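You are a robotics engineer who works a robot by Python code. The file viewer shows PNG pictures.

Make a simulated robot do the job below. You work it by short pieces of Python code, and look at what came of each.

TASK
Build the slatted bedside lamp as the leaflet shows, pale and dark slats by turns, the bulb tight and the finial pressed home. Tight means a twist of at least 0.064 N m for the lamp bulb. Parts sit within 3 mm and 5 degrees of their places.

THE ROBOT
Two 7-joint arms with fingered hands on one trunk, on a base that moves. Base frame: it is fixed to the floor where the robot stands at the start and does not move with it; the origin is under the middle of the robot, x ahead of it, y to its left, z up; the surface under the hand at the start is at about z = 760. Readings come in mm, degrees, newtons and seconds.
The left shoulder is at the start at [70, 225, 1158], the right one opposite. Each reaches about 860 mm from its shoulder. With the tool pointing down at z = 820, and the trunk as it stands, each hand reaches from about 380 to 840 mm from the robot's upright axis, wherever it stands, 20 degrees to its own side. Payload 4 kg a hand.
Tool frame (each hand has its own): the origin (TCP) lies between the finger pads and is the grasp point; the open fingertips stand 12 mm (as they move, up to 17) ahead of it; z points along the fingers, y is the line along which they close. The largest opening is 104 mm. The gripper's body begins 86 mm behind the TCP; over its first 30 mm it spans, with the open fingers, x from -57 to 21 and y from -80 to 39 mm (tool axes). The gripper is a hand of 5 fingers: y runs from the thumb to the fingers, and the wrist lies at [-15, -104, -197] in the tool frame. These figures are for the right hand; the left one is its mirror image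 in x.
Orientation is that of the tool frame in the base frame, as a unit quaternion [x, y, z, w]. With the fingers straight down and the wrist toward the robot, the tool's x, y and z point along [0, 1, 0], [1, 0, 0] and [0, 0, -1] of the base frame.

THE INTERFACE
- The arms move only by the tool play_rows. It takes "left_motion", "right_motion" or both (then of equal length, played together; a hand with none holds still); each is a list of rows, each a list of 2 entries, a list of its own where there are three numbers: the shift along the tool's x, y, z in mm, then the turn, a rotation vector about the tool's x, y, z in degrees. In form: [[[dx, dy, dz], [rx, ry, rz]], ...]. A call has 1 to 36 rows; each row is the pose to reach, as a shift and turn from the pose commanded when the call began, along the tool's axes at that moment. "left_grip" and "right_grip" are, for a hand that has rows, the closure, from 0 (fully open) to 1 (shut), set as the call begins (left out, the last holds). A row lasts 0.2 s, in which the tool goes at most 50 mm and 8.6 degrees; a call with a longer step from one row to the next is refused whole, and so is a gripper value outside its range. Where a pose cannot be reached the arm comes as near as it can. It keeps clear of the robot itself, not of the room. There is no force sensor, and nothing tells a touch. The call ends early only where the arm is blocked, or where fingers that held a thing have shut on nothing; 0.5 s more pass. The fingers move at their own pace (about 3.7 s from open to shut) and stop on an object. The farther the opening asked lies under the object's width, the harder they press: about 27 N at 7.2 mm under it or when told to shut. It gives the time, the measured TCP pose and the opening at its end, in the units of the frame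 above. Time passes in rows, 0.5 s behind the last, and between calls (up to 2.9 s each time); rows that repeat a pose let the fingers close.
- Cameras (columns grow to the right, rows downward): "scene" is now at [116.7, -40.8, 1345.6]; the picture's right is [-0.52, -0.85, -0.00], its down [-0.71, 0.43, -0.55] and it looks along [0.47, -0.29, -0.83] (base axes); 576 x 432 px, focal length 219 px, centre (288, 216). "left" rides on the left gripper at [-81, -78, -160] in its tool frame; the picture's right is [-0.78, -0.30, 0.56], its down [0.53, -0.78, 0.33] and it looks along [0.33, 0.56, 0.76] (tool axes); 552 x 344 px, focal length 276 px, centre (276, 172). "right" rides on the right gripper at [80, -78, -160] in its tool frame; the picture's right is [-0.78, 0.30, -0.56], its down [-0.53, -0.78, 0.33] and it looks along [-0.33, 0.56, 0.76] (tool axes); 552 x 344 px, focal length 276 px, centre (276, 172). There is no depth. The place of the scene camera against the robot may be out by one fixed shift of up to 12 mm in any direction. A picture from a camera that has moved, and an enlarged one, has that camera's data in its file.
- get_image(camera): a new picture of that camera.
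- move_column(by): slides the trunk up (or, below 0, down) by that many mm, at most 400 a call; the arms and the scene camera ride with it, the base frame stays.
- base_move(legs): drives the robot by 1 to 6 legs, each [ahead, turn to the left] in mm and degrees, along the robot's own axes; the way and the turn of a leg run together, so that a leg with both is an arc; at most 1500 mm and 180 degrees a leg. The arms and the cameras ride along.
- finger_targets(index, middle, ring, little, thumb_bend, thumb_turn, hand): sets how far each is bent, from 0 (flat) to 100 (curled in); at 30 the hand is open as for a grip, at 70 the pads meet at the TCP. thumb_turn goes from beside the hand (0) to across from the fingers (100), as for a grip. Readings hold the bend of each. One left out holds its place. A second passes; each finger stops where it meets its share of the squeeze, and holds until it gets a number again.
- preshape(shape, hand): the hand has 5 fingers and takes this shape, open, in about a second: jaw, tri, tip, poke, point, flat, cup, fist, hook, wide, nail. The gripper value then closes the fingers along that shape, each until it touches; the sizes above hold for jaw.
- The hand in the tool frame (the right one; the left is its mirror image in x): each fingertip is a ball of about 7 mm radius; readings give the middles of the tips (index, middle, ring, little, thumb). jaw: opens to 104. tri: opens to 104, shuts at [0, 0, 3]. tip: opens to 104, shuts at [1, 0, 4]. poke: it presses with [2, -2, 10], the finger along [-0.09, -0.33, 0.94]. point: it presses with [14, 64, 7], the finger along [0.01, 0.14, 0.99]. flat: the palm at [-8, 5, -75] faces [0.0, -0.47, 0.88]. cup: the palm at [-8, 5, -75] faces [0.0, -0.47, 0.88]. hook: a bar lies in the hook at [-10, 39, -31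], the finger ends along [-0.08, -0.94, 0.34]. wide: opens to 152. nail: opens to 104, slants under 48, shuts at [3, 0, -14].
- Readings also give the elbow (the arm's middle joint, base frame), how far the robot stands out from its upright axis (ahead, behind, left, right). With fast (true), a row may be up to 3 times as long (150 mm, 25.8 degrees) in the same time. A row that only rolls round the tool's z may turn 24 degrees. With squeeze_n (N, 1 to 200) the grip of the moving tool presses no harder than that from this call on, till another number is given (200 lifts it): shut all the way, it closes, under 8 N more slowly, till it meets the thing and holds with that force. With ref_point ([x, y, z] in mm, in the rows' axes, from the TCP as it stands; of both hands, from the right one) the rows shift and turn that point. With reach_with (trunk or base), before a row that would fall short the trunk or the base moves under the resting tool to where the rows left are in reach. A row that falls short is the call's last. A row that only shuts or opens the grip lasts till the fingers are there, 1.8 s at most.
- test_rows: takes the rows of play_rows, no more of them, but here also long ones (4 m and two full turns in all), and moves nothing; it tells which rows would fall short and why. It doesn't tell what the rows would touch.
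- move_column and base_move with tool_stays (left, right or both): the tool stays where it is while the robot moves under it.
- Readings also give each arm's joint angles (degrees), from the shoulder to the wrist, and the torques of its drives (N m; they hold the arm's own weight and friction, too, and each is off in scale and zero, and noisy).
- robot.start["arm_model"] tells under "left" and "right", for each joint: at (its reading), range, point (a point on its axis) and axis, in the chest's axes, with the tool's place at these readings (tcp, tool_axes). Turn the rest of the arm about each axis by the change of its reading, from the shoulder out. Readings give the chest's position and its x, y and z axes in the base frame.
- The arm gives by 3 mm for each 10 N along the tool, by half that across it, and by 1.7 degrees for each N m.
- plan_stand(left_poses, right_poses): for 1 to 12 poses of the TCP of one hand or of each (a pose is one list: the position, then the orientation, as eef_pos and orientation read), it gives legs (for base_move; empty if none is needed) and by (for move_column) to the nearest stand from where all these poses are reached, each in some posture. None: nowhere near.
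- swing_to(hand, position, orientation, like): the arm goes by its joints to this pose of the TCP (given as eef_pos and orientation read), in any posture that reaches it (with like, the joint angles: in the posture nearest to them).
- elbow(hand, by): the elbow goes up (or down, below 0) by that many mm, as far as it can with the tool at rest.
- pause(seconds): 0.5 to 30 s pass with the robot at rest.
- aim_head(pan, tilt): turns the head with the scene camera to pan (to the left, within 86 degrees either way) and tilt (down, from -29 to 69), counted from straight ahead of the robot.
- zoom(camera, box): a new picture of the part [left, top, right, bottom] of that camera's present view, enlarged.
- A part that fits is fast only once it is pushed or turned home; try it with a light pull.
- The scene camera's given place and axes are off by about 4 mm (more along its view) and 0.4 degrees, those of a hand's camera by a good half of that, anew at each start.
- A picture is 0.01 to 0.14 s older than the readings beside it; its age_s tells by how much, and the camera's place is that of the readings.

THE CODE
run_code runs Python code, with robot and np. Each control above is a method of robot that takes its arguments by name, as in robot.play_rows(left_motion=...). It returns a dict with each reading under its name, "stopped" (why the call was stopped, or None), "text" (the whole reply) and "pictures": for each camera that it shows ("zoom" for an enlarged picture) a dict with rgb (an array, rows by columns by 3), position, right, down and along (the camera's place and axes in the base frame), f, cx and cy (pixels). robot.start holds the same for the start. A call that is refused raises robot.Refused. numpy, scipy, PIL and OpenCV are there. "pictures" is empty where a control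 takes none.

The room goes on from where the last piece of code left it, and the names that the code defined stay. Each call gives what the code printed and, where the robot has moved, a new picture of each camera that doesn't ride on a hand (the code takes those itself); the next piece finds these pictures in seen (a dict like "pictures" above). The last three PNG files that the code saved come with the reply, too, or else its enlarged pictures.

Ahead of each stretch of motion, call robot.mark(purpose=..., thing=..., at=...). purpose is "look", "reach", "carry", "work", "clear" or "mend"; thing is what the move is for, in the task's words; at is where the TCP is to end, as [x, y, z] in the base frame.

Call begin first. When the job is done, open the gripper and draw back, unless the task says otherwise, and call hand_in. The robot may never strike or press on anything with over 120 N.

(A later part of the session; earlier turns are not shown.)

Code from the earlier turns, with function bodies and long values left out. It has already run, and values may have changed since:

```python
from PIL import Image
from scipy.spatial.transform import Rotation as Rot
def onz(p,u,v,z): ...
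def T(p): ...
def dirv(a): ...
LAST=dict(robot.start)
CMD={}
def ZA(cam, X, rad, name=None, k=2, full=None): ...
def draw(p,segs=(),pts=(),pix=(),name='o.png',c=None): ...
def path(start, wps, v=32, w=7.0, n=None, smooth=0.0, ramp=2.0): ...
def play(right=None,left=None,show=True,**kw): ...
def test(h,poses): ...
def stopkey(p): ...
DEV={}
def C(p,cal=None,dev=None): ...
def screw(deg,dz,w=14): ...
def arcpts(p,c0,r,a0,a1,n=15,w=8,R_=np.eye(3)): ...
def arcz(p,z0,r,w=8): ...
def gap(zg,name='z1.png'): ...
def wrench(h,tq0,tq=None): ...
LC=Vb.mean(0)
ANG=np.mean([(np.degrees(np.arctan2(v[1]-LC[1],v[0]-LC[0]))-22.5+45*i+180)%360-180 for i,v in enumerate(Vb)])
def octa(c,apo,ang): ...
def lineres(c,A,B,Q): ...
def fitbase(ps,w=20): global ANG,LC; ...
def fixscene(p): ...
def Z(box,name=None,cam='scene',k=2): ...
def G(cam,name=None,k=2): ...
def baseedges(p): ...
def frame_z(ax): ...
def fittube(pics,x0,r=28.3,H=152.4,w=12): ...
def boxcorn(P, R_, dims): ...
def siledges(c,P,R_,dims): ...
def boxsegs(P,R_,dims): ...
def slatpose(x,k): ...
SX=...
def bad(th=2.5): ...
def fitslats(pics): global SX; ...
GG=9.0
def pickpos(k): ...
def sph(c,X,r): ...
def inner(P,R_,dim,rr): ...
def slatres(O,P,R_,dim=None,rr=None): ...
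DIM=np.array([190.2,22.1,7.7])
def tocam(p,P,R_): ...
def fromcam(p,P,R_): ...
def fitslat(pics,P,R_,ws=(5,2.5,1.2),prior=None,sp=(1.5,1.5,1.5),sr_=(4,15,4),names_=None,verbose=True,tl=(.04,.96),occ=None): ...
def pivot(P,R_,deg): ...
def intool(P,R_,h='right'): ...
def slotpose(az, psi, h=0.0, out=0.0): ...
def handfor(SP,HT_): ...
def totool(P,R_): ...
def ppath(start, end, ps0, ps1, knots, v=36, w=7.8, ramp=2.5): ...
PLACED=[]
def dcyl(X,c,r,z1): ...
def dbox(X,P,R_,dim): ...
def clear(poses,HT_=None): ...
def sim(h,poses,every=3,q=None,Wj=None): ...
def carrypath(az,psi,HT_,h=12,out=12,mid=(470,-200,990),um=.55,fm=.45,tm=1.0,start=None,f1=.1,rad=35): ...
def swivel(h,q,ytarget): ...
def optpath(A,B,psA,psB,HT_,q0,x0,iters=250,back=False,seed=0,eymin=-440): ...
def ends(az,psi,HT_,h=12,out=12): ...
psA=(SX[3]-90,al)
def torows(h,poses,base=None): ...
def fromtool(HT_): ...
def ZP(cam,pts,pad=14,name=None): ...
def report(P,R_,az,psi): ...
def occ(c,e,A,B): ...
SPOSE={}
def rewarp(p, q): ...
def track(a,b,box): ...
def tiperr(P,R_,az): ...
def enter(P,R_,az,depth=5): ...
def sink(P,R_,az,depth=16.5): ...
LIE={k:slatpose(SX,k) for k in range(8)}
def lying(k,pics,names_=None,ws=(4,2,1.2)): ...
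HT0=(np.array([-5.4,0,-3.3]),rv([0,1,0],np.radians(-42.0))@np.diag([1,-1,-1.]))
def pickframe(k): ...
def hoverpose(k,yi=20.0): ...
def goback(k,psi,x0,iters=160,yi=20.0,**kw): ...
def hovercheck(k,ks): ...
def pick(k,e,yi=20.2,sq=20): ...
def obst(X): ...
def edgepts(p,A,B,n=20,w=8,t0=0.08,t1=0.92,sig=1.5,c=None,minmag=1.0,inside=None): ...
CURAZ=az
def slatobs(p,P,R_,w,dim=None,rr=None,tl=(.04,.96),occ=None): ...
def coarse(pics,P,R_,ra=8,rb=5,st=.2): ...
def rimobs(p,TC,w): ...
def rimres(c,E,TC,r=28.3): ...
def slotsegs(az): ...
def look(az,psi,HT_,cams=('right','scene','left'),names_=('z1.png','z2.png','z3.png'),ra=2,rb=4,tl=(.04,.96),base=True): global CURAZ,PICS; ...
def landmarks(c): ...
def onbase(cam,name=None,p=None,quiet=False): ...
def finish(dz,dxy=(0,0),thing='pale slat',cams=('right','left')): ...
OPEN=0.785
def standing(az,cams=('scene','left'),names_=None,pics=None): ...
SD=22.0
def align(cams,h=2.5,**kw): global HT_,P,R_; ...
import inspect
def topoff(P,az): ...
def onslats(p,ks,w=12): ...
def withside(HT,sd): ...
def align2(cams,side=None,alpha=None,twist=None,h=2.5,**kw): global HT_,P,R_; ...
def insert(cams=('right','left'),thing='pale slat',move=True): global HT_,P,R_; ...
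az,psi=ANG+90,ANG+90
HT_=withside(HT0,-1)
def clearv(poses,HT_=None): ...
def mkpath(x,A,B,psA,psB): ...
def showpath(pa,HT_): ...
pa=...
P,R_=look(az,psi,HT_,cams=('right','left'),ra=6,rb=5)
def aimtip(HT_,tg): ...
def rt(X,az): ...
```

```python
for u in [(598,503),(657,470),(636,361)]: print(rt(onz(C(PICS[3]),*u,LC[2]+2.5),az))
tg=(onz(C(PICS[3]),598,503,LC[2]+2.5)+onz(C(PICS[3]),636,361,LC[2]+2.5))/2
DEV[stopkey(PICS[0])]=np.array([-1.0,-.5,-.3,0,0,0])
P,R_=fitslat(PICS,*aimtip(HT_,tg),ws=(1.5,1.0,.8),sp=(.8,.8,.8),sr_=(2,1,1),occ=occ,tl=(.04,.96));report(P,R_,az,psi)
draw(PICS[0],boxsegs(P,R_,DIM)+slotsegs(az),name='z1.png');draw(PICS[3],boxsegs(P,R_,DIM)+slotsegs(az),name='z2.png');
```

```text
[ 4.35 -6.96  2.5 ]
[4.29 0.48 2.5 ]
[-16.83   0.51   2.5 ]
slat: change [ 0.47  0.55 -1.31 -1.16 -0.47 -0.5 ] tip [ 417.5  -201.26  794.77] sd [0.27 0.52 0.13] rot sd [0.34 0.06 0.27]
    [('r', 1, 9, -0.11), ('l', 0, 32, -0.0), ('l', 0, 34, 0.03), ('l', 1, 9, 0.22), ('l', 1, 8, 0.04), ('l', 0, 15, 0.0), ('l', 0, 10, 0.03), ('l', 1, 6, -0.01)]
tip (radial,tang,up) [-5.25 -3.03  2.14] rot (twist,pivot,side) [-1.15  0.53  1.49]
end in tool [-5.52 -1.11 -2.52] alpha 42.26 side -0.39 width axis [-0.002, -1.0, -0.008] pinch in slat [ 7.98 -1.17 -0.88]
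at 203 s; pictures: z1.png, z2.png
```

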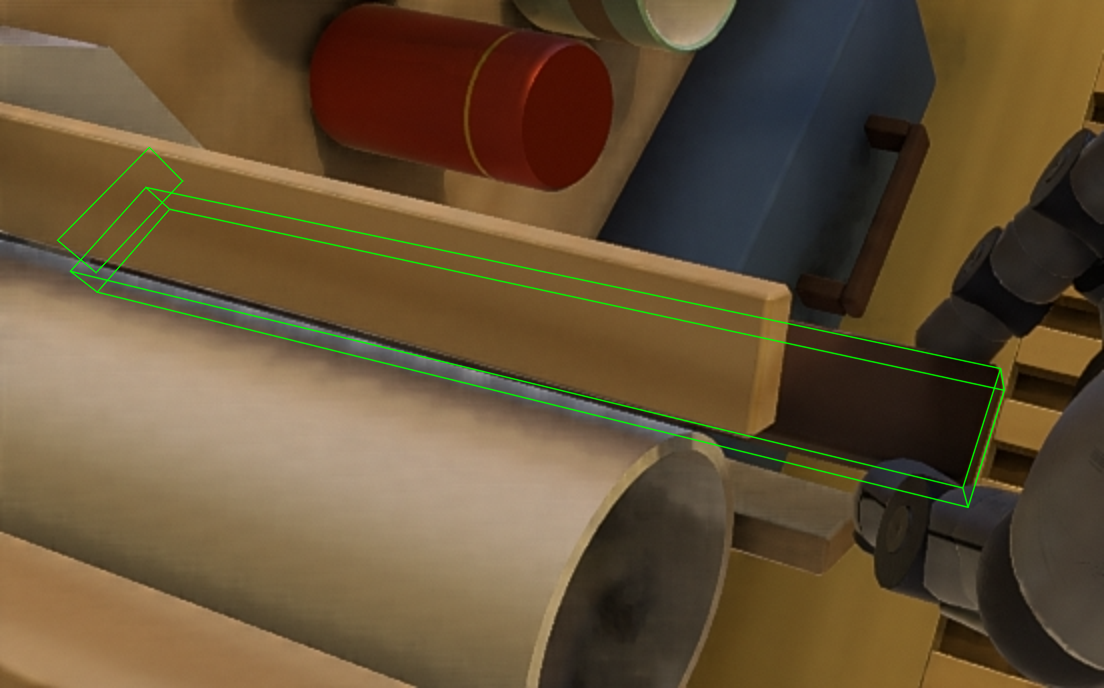

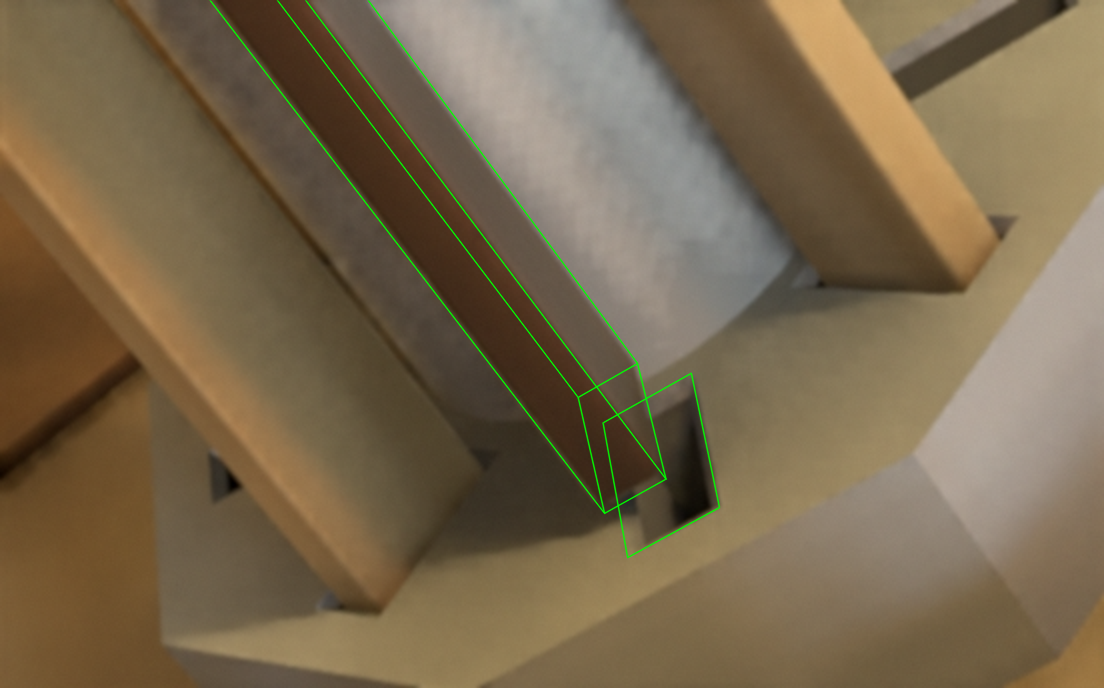

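```python
def look2(HT_,cams=('right','left'),ccams=(1,),ra=1.2,rb=1.2,tg=None,dev=(-.8,-.3,-.5),ws=(1.6,1.0,.8)):
    global PICS,CURAZ;CURAZ=az
    if 'left' in cams: onbase('left',quiet=True)
    P,R_=fromtool(HT_) if tg is None else aimtip(HT_,tg)
    pics=[ZP(c,list(boxcorn(P,R_,DIM).values()),16) for c in cams];DEV[stopkey(pics[0])]=np.r_[dev,0,0,0]
    tp=[ZP(c,[P+R_[:,0]*(DIM[0]-8)],38) for c in cams]
    if ra: P,R_=coarse([pics[i] for i in ccams]+[tp[i] for i in ccams],P,R_,ra,rb,.1)
    PICS=pics+tp
    P,R_=fitslat(PICS,P,R_,ws=ws,sp=(.8,.8,.8),sr_=(2,1,1),occ=occ,tl=(.04,.96));report(P,R_,az,psi)
    draw(PICS[0],boxsegs(P,R_,DIM)+slotsegs(az),name='z1.png');draw(PICS[-1],boxsegs(P,R_,DIM)+slotsegs(az),name='z2.png')
    return P,R_
HT_=withside(totool(P,R_),0.15)
play(right=path(CMD['right'],[handfor(slotpose(az,psi,2.2),HT_)],v=5,w=1.5));print(LAST['right_fingertips'][0],LAST['right_fingertips'][4])
P,R_=look2(HT_);Image.fromarray(PICS[3]['rgb']).save('z3.png')
```

```text
t=203.5 right at [ 416.91 -192.57  979.79] err [-0.34  0.65  0.53] [-0.07  0.07  0.23] w=15.4
   q=[40.6, 31.7, -98.9, 119.7, -18.0, -52.8, 10.4] tq=[8.77, -0.14, 4.4, 5.14, -0.79, 0.46, 0.08] elbowT=[ 253. -392. 1174.] chestz=1398.5
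[0.0, 15.6, 3.6] [0.6, -16.1, 3.0]
coarse [0.  0.4 0.9] 5.07
slat: change [-1.    0.63 -0.13 -0.38 -0.29 -1.13] tip [ 418.53 -195.41  795.84] sd [0.27 0.5  0.13] rot sd [0.34 0.06 0.26]
    [('r', 1, 8, -0.07), ('l', 0, 33, -0.05), ('l', 0, 34, 0.03), ('l', 1, 9, 0.17), ('l', 1, 8, 0.12), ('l', 0, 13, 0.05), ('l', 0, 9, 0.02), ('l', 1, 8, -0.05)]
tip (radial,tang,up) [ 0.11 -0.47  3.21] rot (twist,pivot,side) [-0.39  0.11 -0.23]
end in tool [-6.33 -1.77 -3.13] alpha 42.38 side -0.02 width axis [-0.002, -1.0, 0.001] pinch in slat [ 8.99 -1.77 -0.77]
at 204 s; pictures: scene, z1.png, z2.png, z3.png
```

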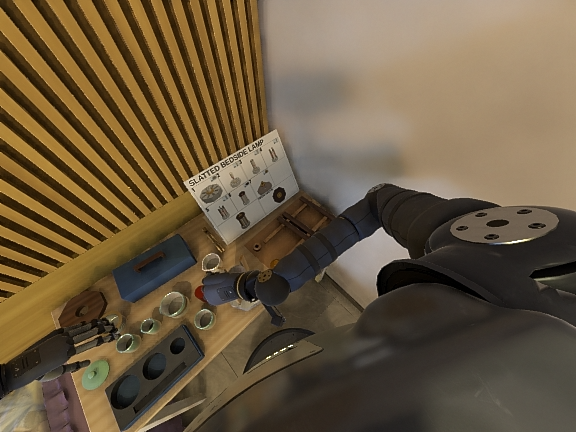

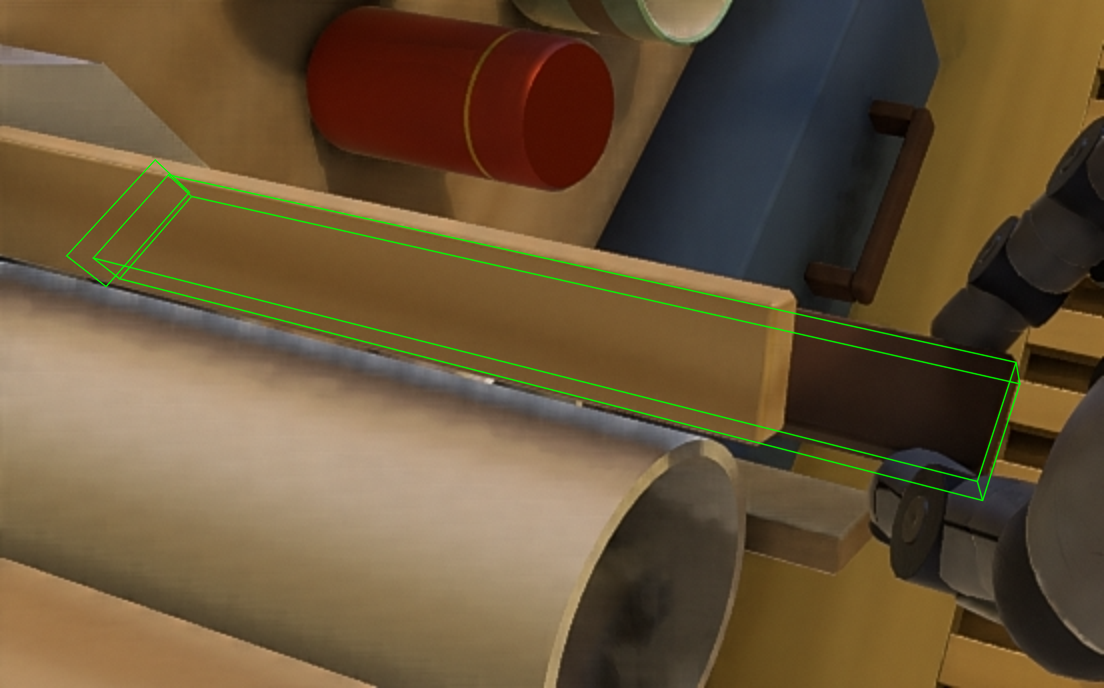

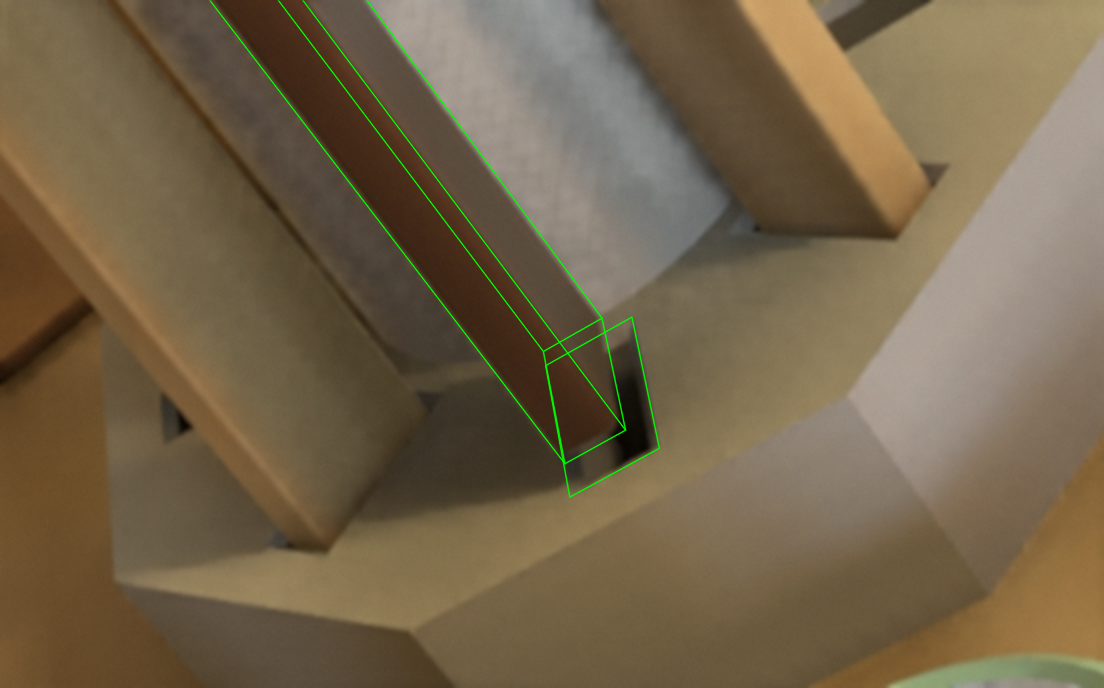

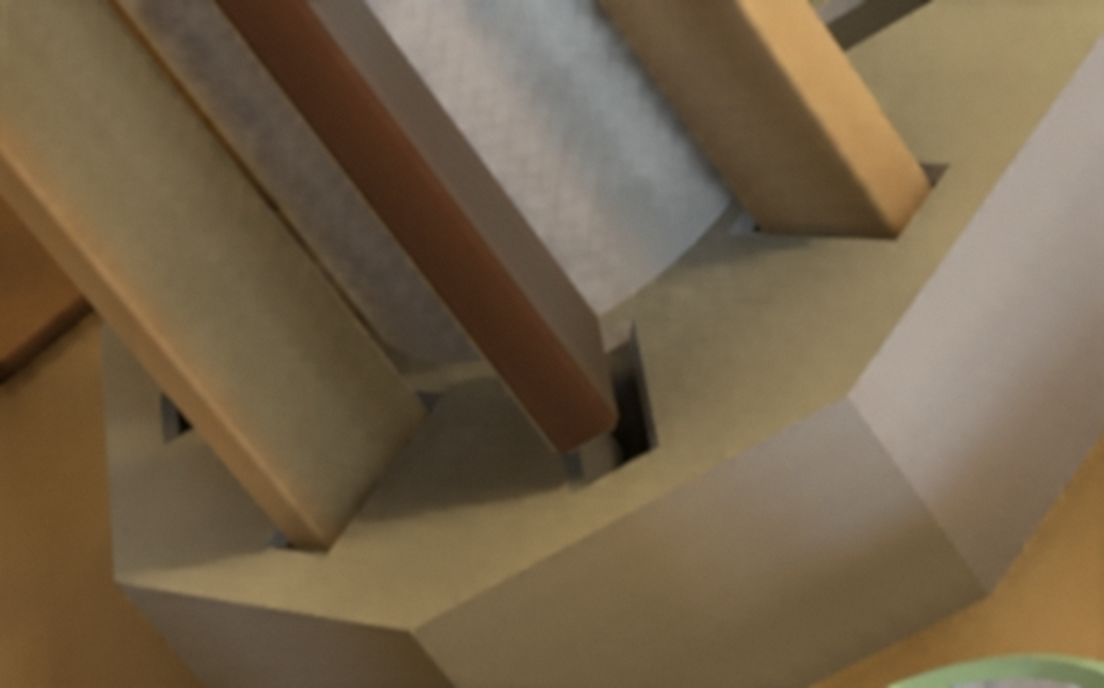

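```python
HT_=totool(P,R_); enter(P,R_,az,depth=5.5)
P,R_=look2(HT_,tg=LC+dirv(az)*45.15,ra=0,ws=(1.0,.8));Image.fromarray(PICS[3]['rgb']).save('z3.png');print(topoff(P,az),LAST['right_fingertips'][0],LAST['right_fingertips'][4])
```

```text
t=204.8 right at [ 417.5  -191.33  971.37] err [0.7  1.72 0.82] [0.05 0.02 0.15] w=15.4
   q=[39.6, 31.5, -99.0, 118.2, -19.3, -51.7, 11.0] tq=[8.67, -0.07, 4.41, 5.31, -0.75, 0.41, 0.09] elbowT=[ 253. -388. 1174.] chestz=1398.5
slat: change [-0.34 -0.72  0.43 -0.23  0.06  0.26] tip [ 417.83 -195.16  787.47] sd [0.98 2.56 0.13] rot sd [0.39 0.21 0.81]
    [('r', 1, 8, 0.09), ('l', 0, 31, 0.05), ('l', 0, 34, -0.07), ('l', 1, 9, -0.13), ('l', 0, 13, -0.03), ('l', 0, 9, 0.04)]
tip (radial,tang,up) [-0.09  0.25 -5.16] rot (twist,pivot,side) [-0.62  0.17  0.03]
end in tool [-6.28 -1.01 -3.68] alpha 42.43 side -0.27 width axis [-0.008, -1.0, 0.001] pinch in slat [ 9.33 -1.05 -1.2 ]
[-0.01  0.81] [0.0, 15.6, 3.6] [0.6, -16.1, 3.0]
at 205 s; pictures: scene, z1.png, z2.png, z3.png
```

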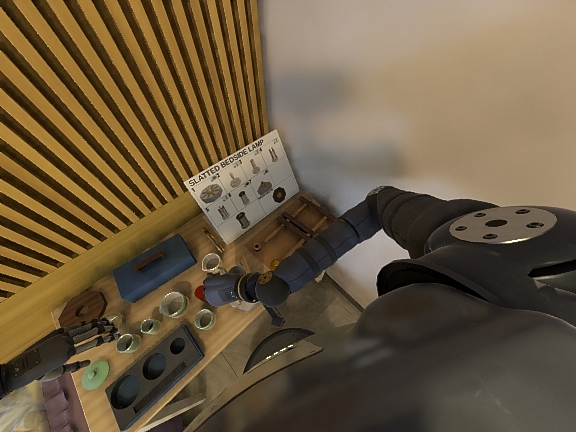

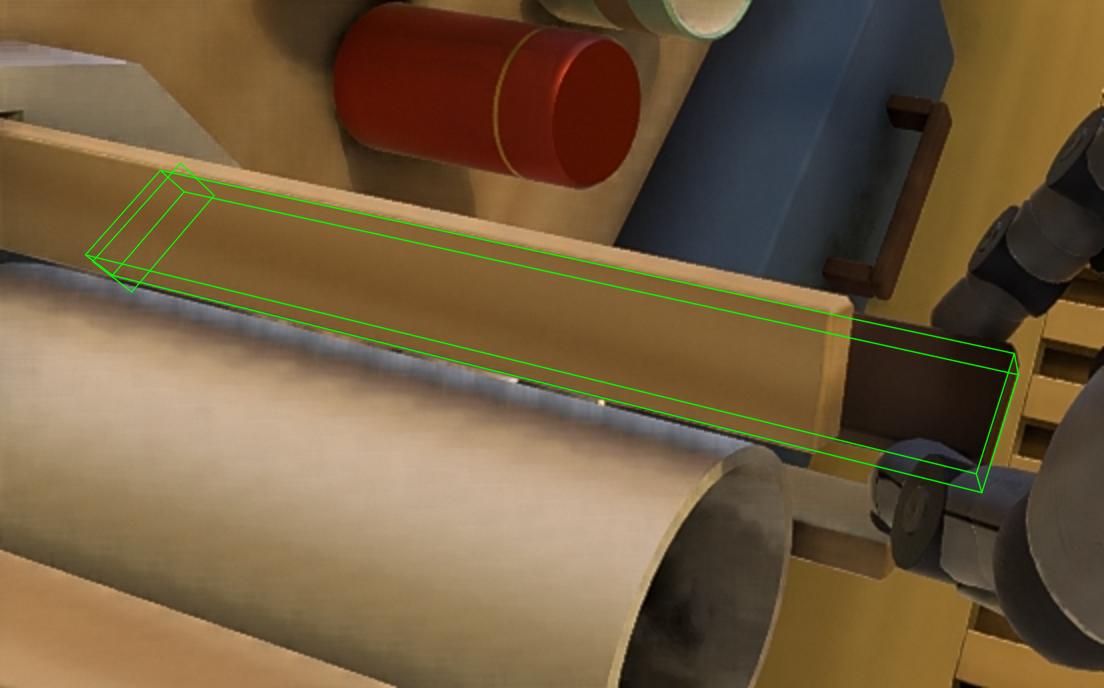

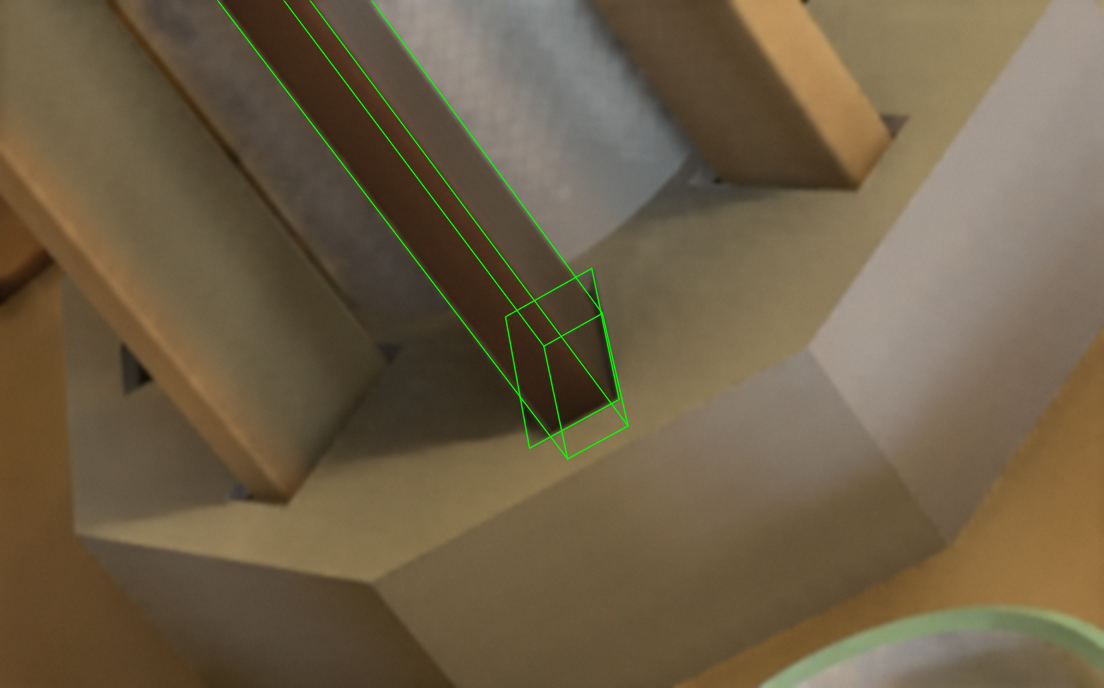

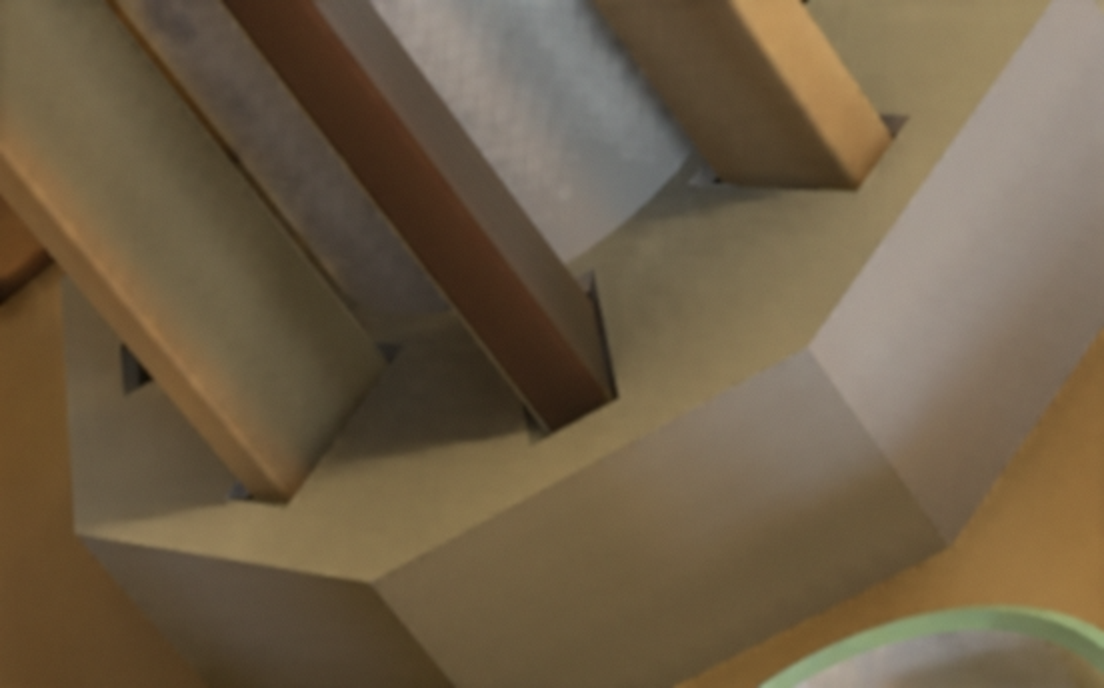

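```python
def finish(dz,dxy=(0,0),thing='pale slat',cams=('right','left')):
    p0,R0=CMD['right'];tg=p0+dirv(az)*dxy[0]+dirv(az+90)*dxy[1]-[0,0,dz]
    print({n:round(float(d.min()),1) for n,d in clearv([(tg,R0)]).items() if d.min()<25})
    play(right=path(CMD['right'],[(tg,R0)],v=5,ramp=1.5))
    robot.mark(purpose='clear',thing=thing,at=(tg+[0,0,25]).round().tolist())
    play(right=[CMD['right']],right_grip=OPEN,show=False);PLACED.append(az);SPOSE[round(az)]=slotpose(az,az,-SD)
    onbase('left',quiet=True)
    draw(ZA('left',LC+[0,0,150],70),boxsegs(*SPOSE[round(az)],DIM),name='z1.png');ZA('right',LC+[0,0,150],70,'z2.png')
    print(LAST['right_fingertips'][0],LAST['right_fingertips'][4])
finish(11,(-.3,-.5),thing='dark slat')
pts=sum([list(boxcorn(*LIE[k],DIM).values()) for k in LIE],[])
a=ZP('scene',pts,15)
P3,R3=slatpose(SX,3);LIE[3]=(P3-R3[:,1]*2,Rot.from_euler('z',2.2,degrees=True).as_matrix()@R3)
for k in LIE: lying(k,[a],ws=(3,1.5,1))
draw(a,sum([boxsegs(*LIE[j],DIM) for j in LIE],[]),name='z3.png');print([round(pickframe(k)[1],1) for k in LIE])
```

```text
{'hand-tube': 3.4, 'hand-slats': 2.5}
t=205.9 right at [ 416.64 -191.92  960.05] err [-0.39  1.65  0.5 ] [0.05 0.09 0.16] w=15.4
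   q=[38.5, 31.4, -98.9, 116.4, -20.8, -50.3, 11.7] tq=[8.51, 0.83, 4.25, 5.47, -0.76, 0.45, 0.12] elbowT=[ 250. -386. 1164.] chestz=1398.5
[-0.4, 18.7, 3.7] [-0.1, -19.6, 3.3]
slat: change [ 0.08 -1.26  0.   -0.   -0.    0.87] tip [ 414.79 -553.31  779.23] sd [0.19 0.22 0.07] rot sd [0.02 0.02 0.12]
    [('s', 0, 35, 0.12), ('s', 0, 31, 0.11), ('s', 1, 7, -0.23)]
slat 3 off its start place [ 0.13 -3.39  0.  ] 3.07
slat: change [-0.32  0.02 -0.    0.    0.    0.03] tip [ 403.53 -583.15  779.19] sd [0.19 0.32 0.07] rot sd [0.02 0.02 0.19]
    [('s', 0, 25, -0.37), ('s', 0, 31, -0.29), ('s', 1, 7, -0.05)]
slat 4 off its start place [-0.42 -0.14 -0.  ] 3.76
slat: change [-0.09 -0.79 -0.    0.    0.01  1.82] tip [ 365.72 -693.16  779.2 ] sd [0.11 0.25 0.07] rot sd [0.02 0.02 0.14]
    [('s', 0, 29, -0.12), ('s', 0, 34, -0.18), ('s', 1, 9, -0.14), ('s', 1, 9, -0.15)]
slat 7 off its start place [ 0.48 -2.66 -0.  ] 3.3
[np.float64(12.0), 99, 99]
at 207 s; pictures: scene, z1.png, z2.png, z3.png
```

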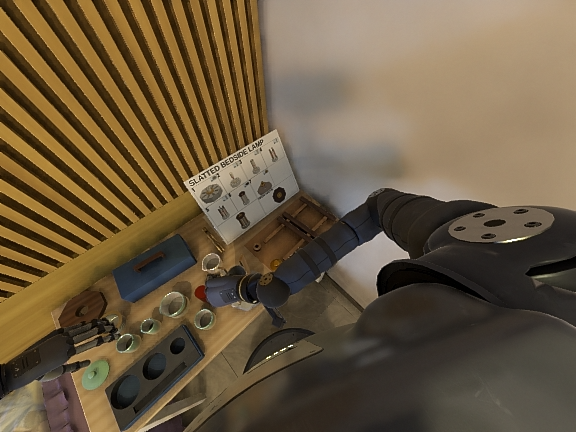

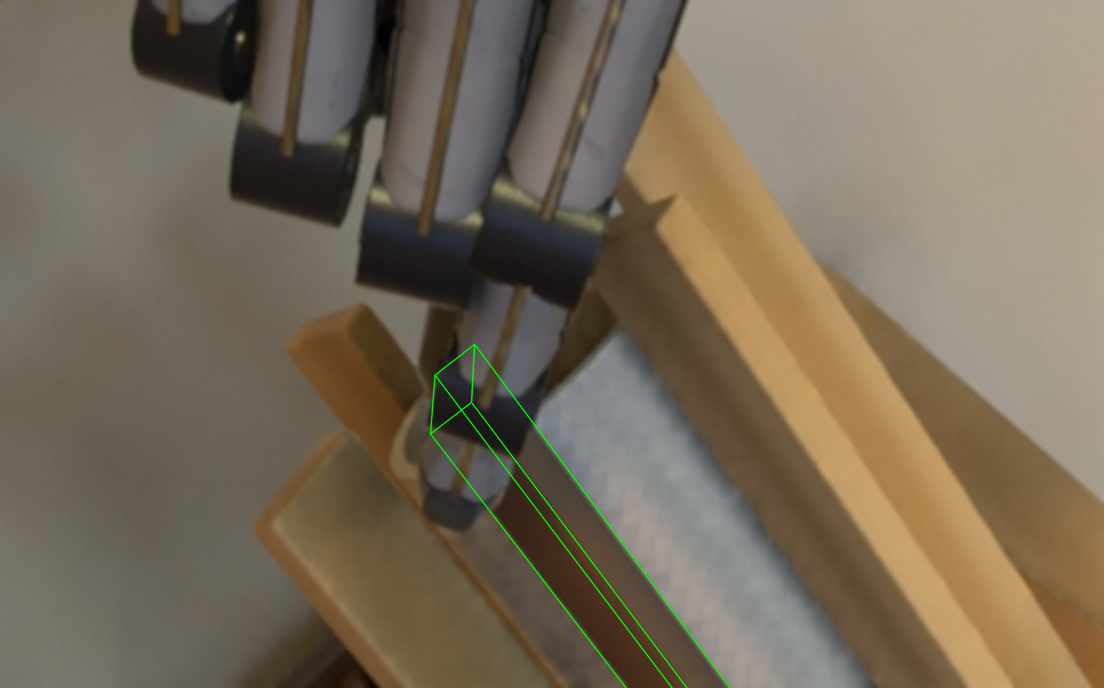

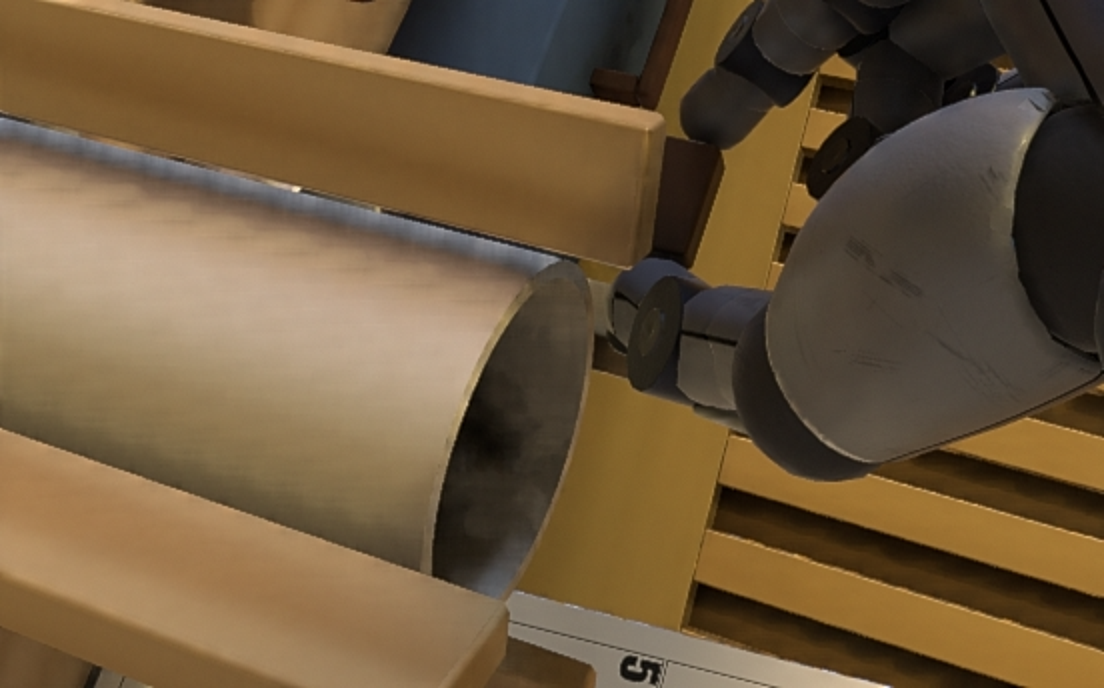

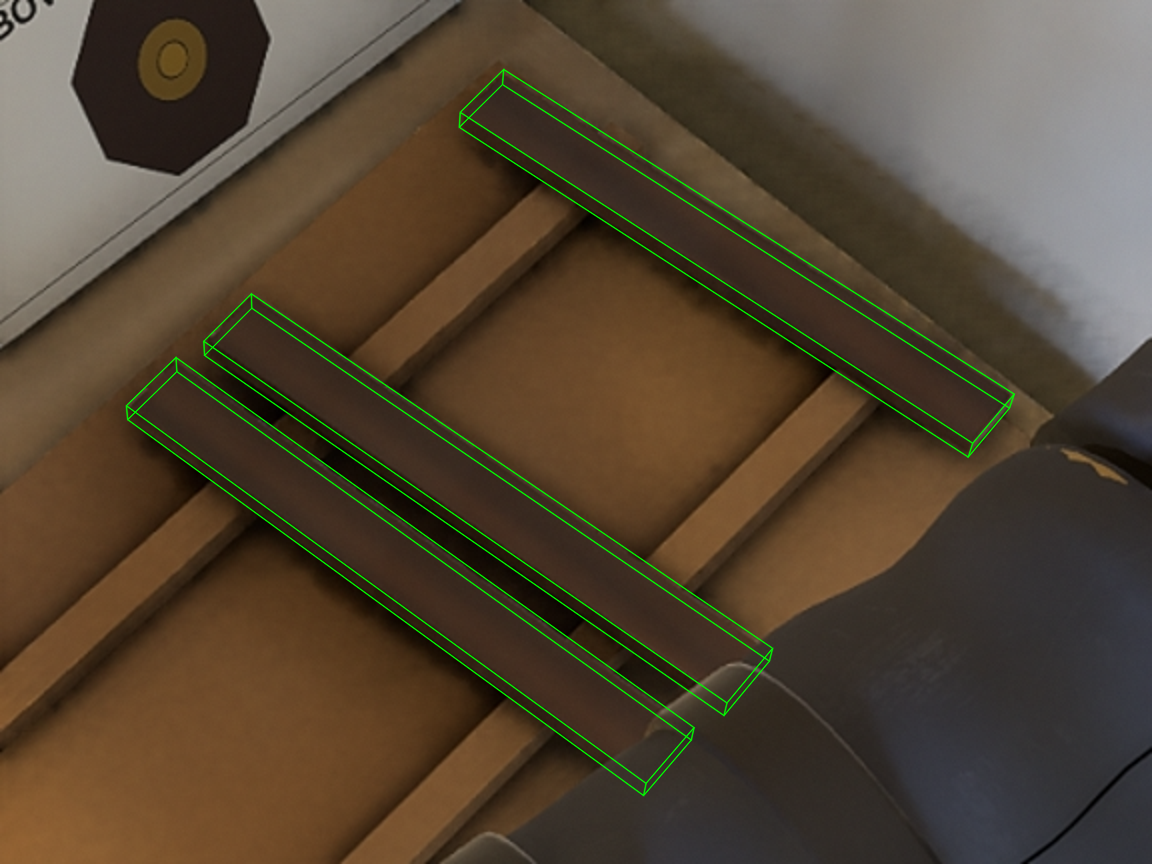

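```python
def checkall():
    onbase('left',quiet=True)
    for a0 in list(PLACED):
        try: SPOSE[round(a0)]=standing(a0)
        except Exception as ex: print(round(a0),'no fit',ex)
pp=goback(3,psi,[440,-230,920,.4,.35,455,-95,1005,.72,.75,-10,-22,10,.86,.9],300,yi=18.7)
print(np.array([T(p) for p,_ in pp]).round())
r=test('right',pp);cv=clearv(pp);print(np.round(cv['hand-slats']))
```

```text
25.9 26 {'ey': -429, 'er': np.float64(0.0), 'mg': 18, 'j6': 46, 'dq': 8, 'q': array([-18.,  24., -22.,  87., -49., -46., 152.])} [ 435.69 -235.58  920.      0.36    0.35  452.49  -92.98 1003.25    0.68    0.7   -10.    -25.77   10.      0.83    0.88] {'hand-tube': (24, 0), 'hand-table': (23, 25), 'hand-slats': (10, 0), 'hand-lying': (9, 25)}
[[ 460.  -15.  963.]
 [ 460.  -15.  970.]
 [ 460.  -17.  977.]
 [ 460.  -21.  982.]
 [ 460.  -27.  984.]
 [ 461.  -35.  987.]
 [ 460.  -44.  990.]
 [ 459.  -55.  994.]
 [ 457.  -68. 1000.]
 [ 454.  -83. 1003.]
 [ 452.  -99. 1003.]
 [ 450. -116.  996.]
 [ 447. -135.  986.]
 [ 445. -155.  975.]
 [ 443. -175.  962.]
 [ 441. -194.  949.]
 [ 439. -213.  935.]
 [ 436. -232.  923.]
 [ 434. -249.  911.]
 [ 431. -265.  899.]
 [ 429. -282.  888.]
 [ 427. -298.  877.]
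 [ 424. -314.  865.]
 [ 422. -330.  852.]
 [ 419. -345.  839.]
 [ 417. -360.  825.]
 [ 416. -367.  809.]
 [ 416. -367.  801.]]
28 rows: every row is in reach
[ -3.   0.   7.  11.  13.  17.  20.  24.  31.  33.  31.  26.  27.  38.  55.  78.  99. 114. 122. 125. 131. 138. 145. 152. 159. 165. 166. 165.]
at 207 s; pictures: scene
```

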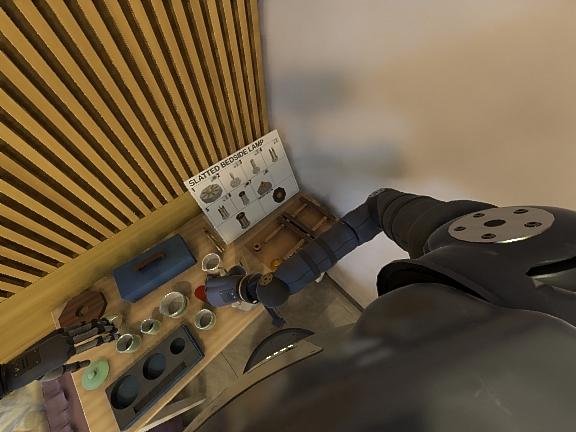

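```python
robot.mark(purpose='reach',thing='dark slat',at=pp[-1][0].round().tolist())
play(right=pp)
e_,a_=hovercheck(3,[3,4,7]);checkall()
ZA('scene',LC+[0,0,80],110,'z3.png');
```

```text
t=213.3 right at [ 239.09 -499.55  799.86] err [-0.35  0.33 -1.1 ] [ 0.02 -0.07  0.06] w=23.2
   q=[-17.7, 24.3, -22.2, 86.8, -49.1, -45.8, 152.8] tq=[2.73, 4.36, 2.32, 5.44, -0.7, -0.18, -0.04] elbowT=[   5. -311. 1104.] chestz=1398.3
onslats [ 1.77 -1.61 -2.4  -0.12 -0.02  0.02] 10 1.05
TCP by camera - commanded, (along,left,up): [-2.34 -0.26  0.86] [0.2, 18.1, 4.0] [-0.1, -19.6, 3.3]
-80 top (radial,tang) [0.28 0.16] depth 21.88 sd [0.18 0.1  0.11] [('s', 0, -0.2), ('s', 0, -0.1), ('s', 1, -0.0), ('l', 1, 0.0)]
100 top (radial,tang) [-0.08 -0.16] depth 21.84 sd [0.11 0.09 0.11] [('s', 0, -0.1), ('s', 0, -0.0), ('s', 1, 0.0), ('l', 0, 0.2), ('l', 0, 0.7), ('l', 1, -0.0)]
-171 top (radial,tang) [0.08 0.31] depth 22.13 sd [0.13 0.13 0.12] [('s', 0, -0.2), ('s', 0, -0.0), ('s', 1, 0.3), ('l', 0, 0.2), ('l', 1, -0.0)]
9 top (radial,tang) [-0.43  0.31] depth 21.89 sd [0.14 0.09 0.12] [('s', 0, -0.2), ('s', 0, -0.0), ('s', 1, -0.1), ('l', 0, 0.2), ('l', 0, 0.9), ('l', 1, 0.0)]
54 top (radial,tang) [-0.55  0.  ] depth 22.2 sd [0.11 0.09 0.2 ] [('s', 0, -0.2), ('s', 0, -0.1), ('s', 1, 0.3), ('l', 0, -0.0), ('l', 0, 0.1), ('l', 1, -0.1)]
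at 213 s; pictures: scene, z1.png, z2.png, z3.png
```

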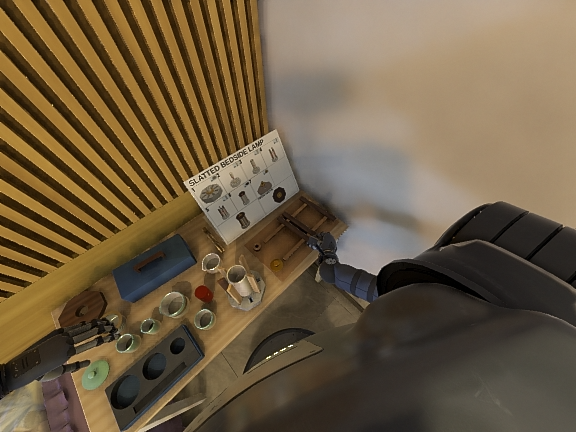

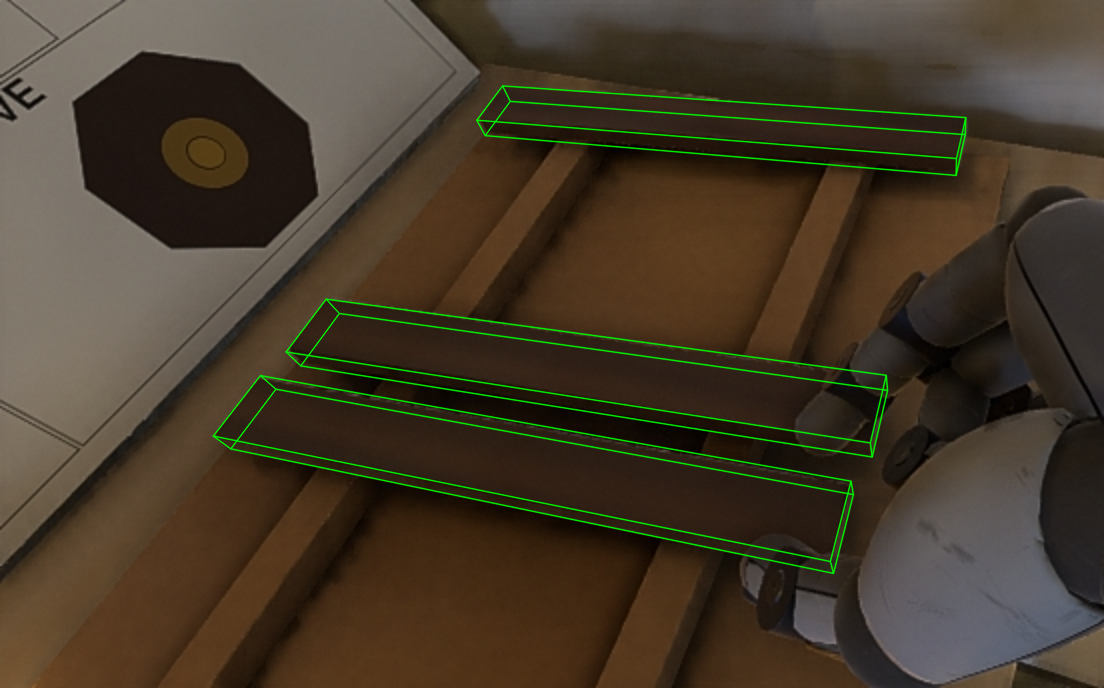

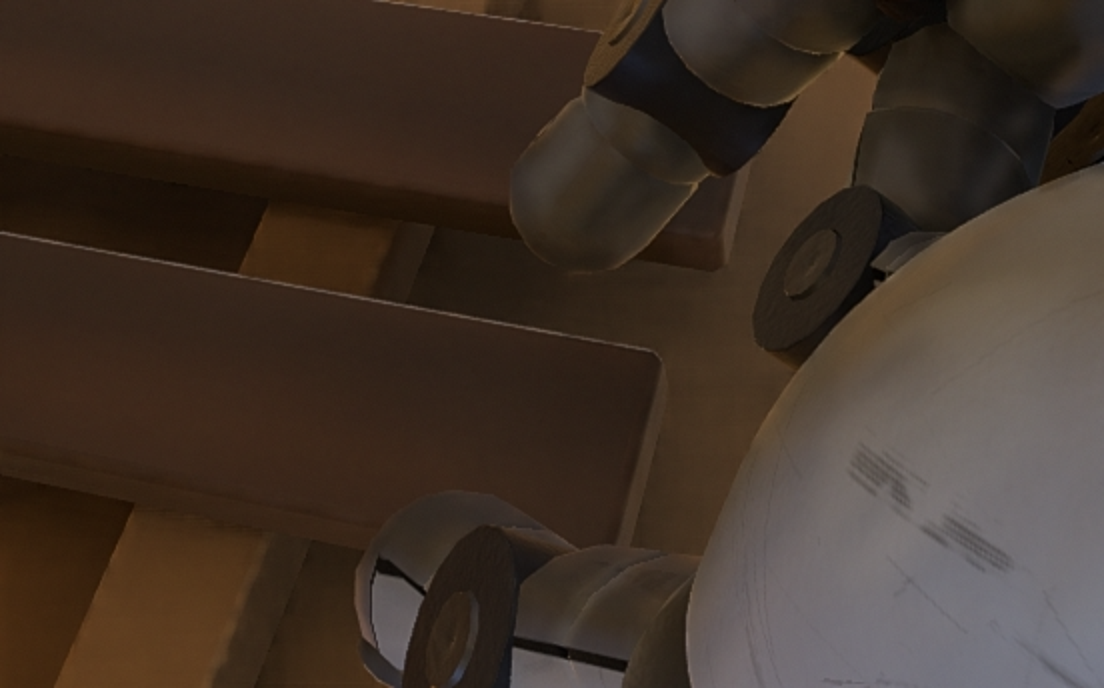

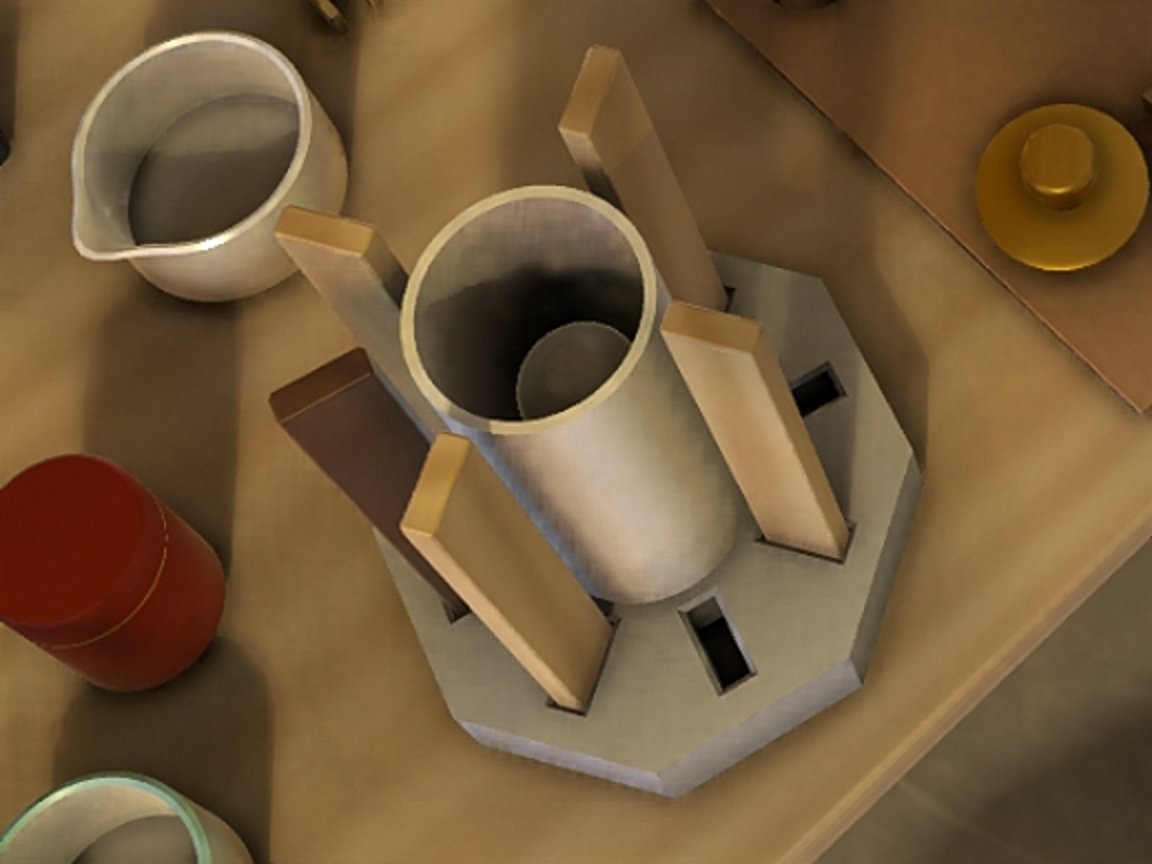

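```python
robot.mark(purpose='reach',thing='dark slat',at=pickframe(3)[0].round().tolist())
pick(3,e_,yi=18.7,sq=11)
del LIE[3]
az=ANG+180;HT_=withside((HT0[0]+[-.3,-.3,0],HT0[1]),-.3);PL={}
for ps_,x0 in [(ANG,[400,-250,950,.3,.5,345,-90,995,.7,.9,-22,4,8,.95,.99]),(ANG+180,[400,-250,950,.25,.5,345,-90,1000,.62,.85,-22,8,8,.92,.97])]:
    B,psB=ends(az,ps_,HT_,8,14)
    PL[round(ps_)]=optpath(CMD['right'],B,psA,psB,HT_,LAST['right_joint angles'],x0,300)
    pa=PL[round(ps_)][1];test('right',pa+[handfor(slotpose(az,ps_,2),HT_),handfor(slotpose(az,ps_,-17),HT_)])
```

```text
gap 12.0
t=216.7 right at [ 242.79 -495.24  781.48] err [-0.54  0.65  0.37] [ 0.08 -0.02  0.07] w=19.0
   q=[-15.8, 22.5, -23.7, 81.9, -52.4, -44.9, 156.2] tq=[2.7, 3.95, 2.01, 5.16, -0.68, -0.17, -0.01] elbowT=[  16. -303. 1094.] chestz=1398.3
[0.8, 16.3, 4.1] [-0.3, -15.0, 3.8]
54.2 21 {'ey': -437, 'er': np.float64(0.001), 'mg': 0, 'j6': 45, 'dq': 13, 'q': array([   1.,   -9.,  -64.,   94.,  -64., -113.,   27.])} [ 329.35 -241.15  950.25    0.69    0.38  323.2  -167.22  977.17    0.77    0.67  -35.78  -10.31   13.46    0.95    0.95] {'hand-tube': (31, 20), 'hand-table': (10, 0), 'hand-slats': (21, 20), 'hand-lying': (4, 0), 'slat-tube': (20, 20), 'slat-base': (8, 20), 'slat-fin': (33, 8), 'slat-table': (9, 1), 'slat-slats': (27, 18), 'slat-lying': (9, 0)}
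23 rows: right hand would fall short: row 20, 21, 22, 23 (row 20: the arm would meet the robot's body; short by 18.0 mm and 2.0 degrees; another posture of the arm reaches the last pose; with reach_with the robot looks for a place from which the rows are in reach)
right fingertips at the last pose, as now bent (base frame): [[367.0, -216.0, 957.0], [373.0, -173.0, 1004.0], [368.0, -176.0, 1021.0], [365.0, -178.0, 1033.0], [342.0, -198.0, 958.0]]
75.3 40 {'ey': -503, 'er': np.float64(0.0), 'mg': 11, 'j6': 32, 'dq': 14, 'q': array([  56.,   38.,  -94.,   98.,  122.,  -62., -158.])} [ 365.   -196.62  980.72    0.5     0.51  331.22 -139.99  963.64    0.62    0.51  -29.98   30.9    14.99    0.97    0.99] {'hand-tube': (30, 39), 'hand-table': (10, 0), 'hand-slats': (24, 39), 'hand-lying': (4, 0), 'slat-tube': (20, 39), 'slat-base': (8, 39), 'slat-fin': (39, 9), 'slat-table': (9, 1), 'slat-slats': (26, 13), 'slat-holder': (31, 6), 'slat-lying': (9, 0)}
42 rows: every row is in reach
at 217 s; pictures: scene, z1.png, z2.png, z3.png
```

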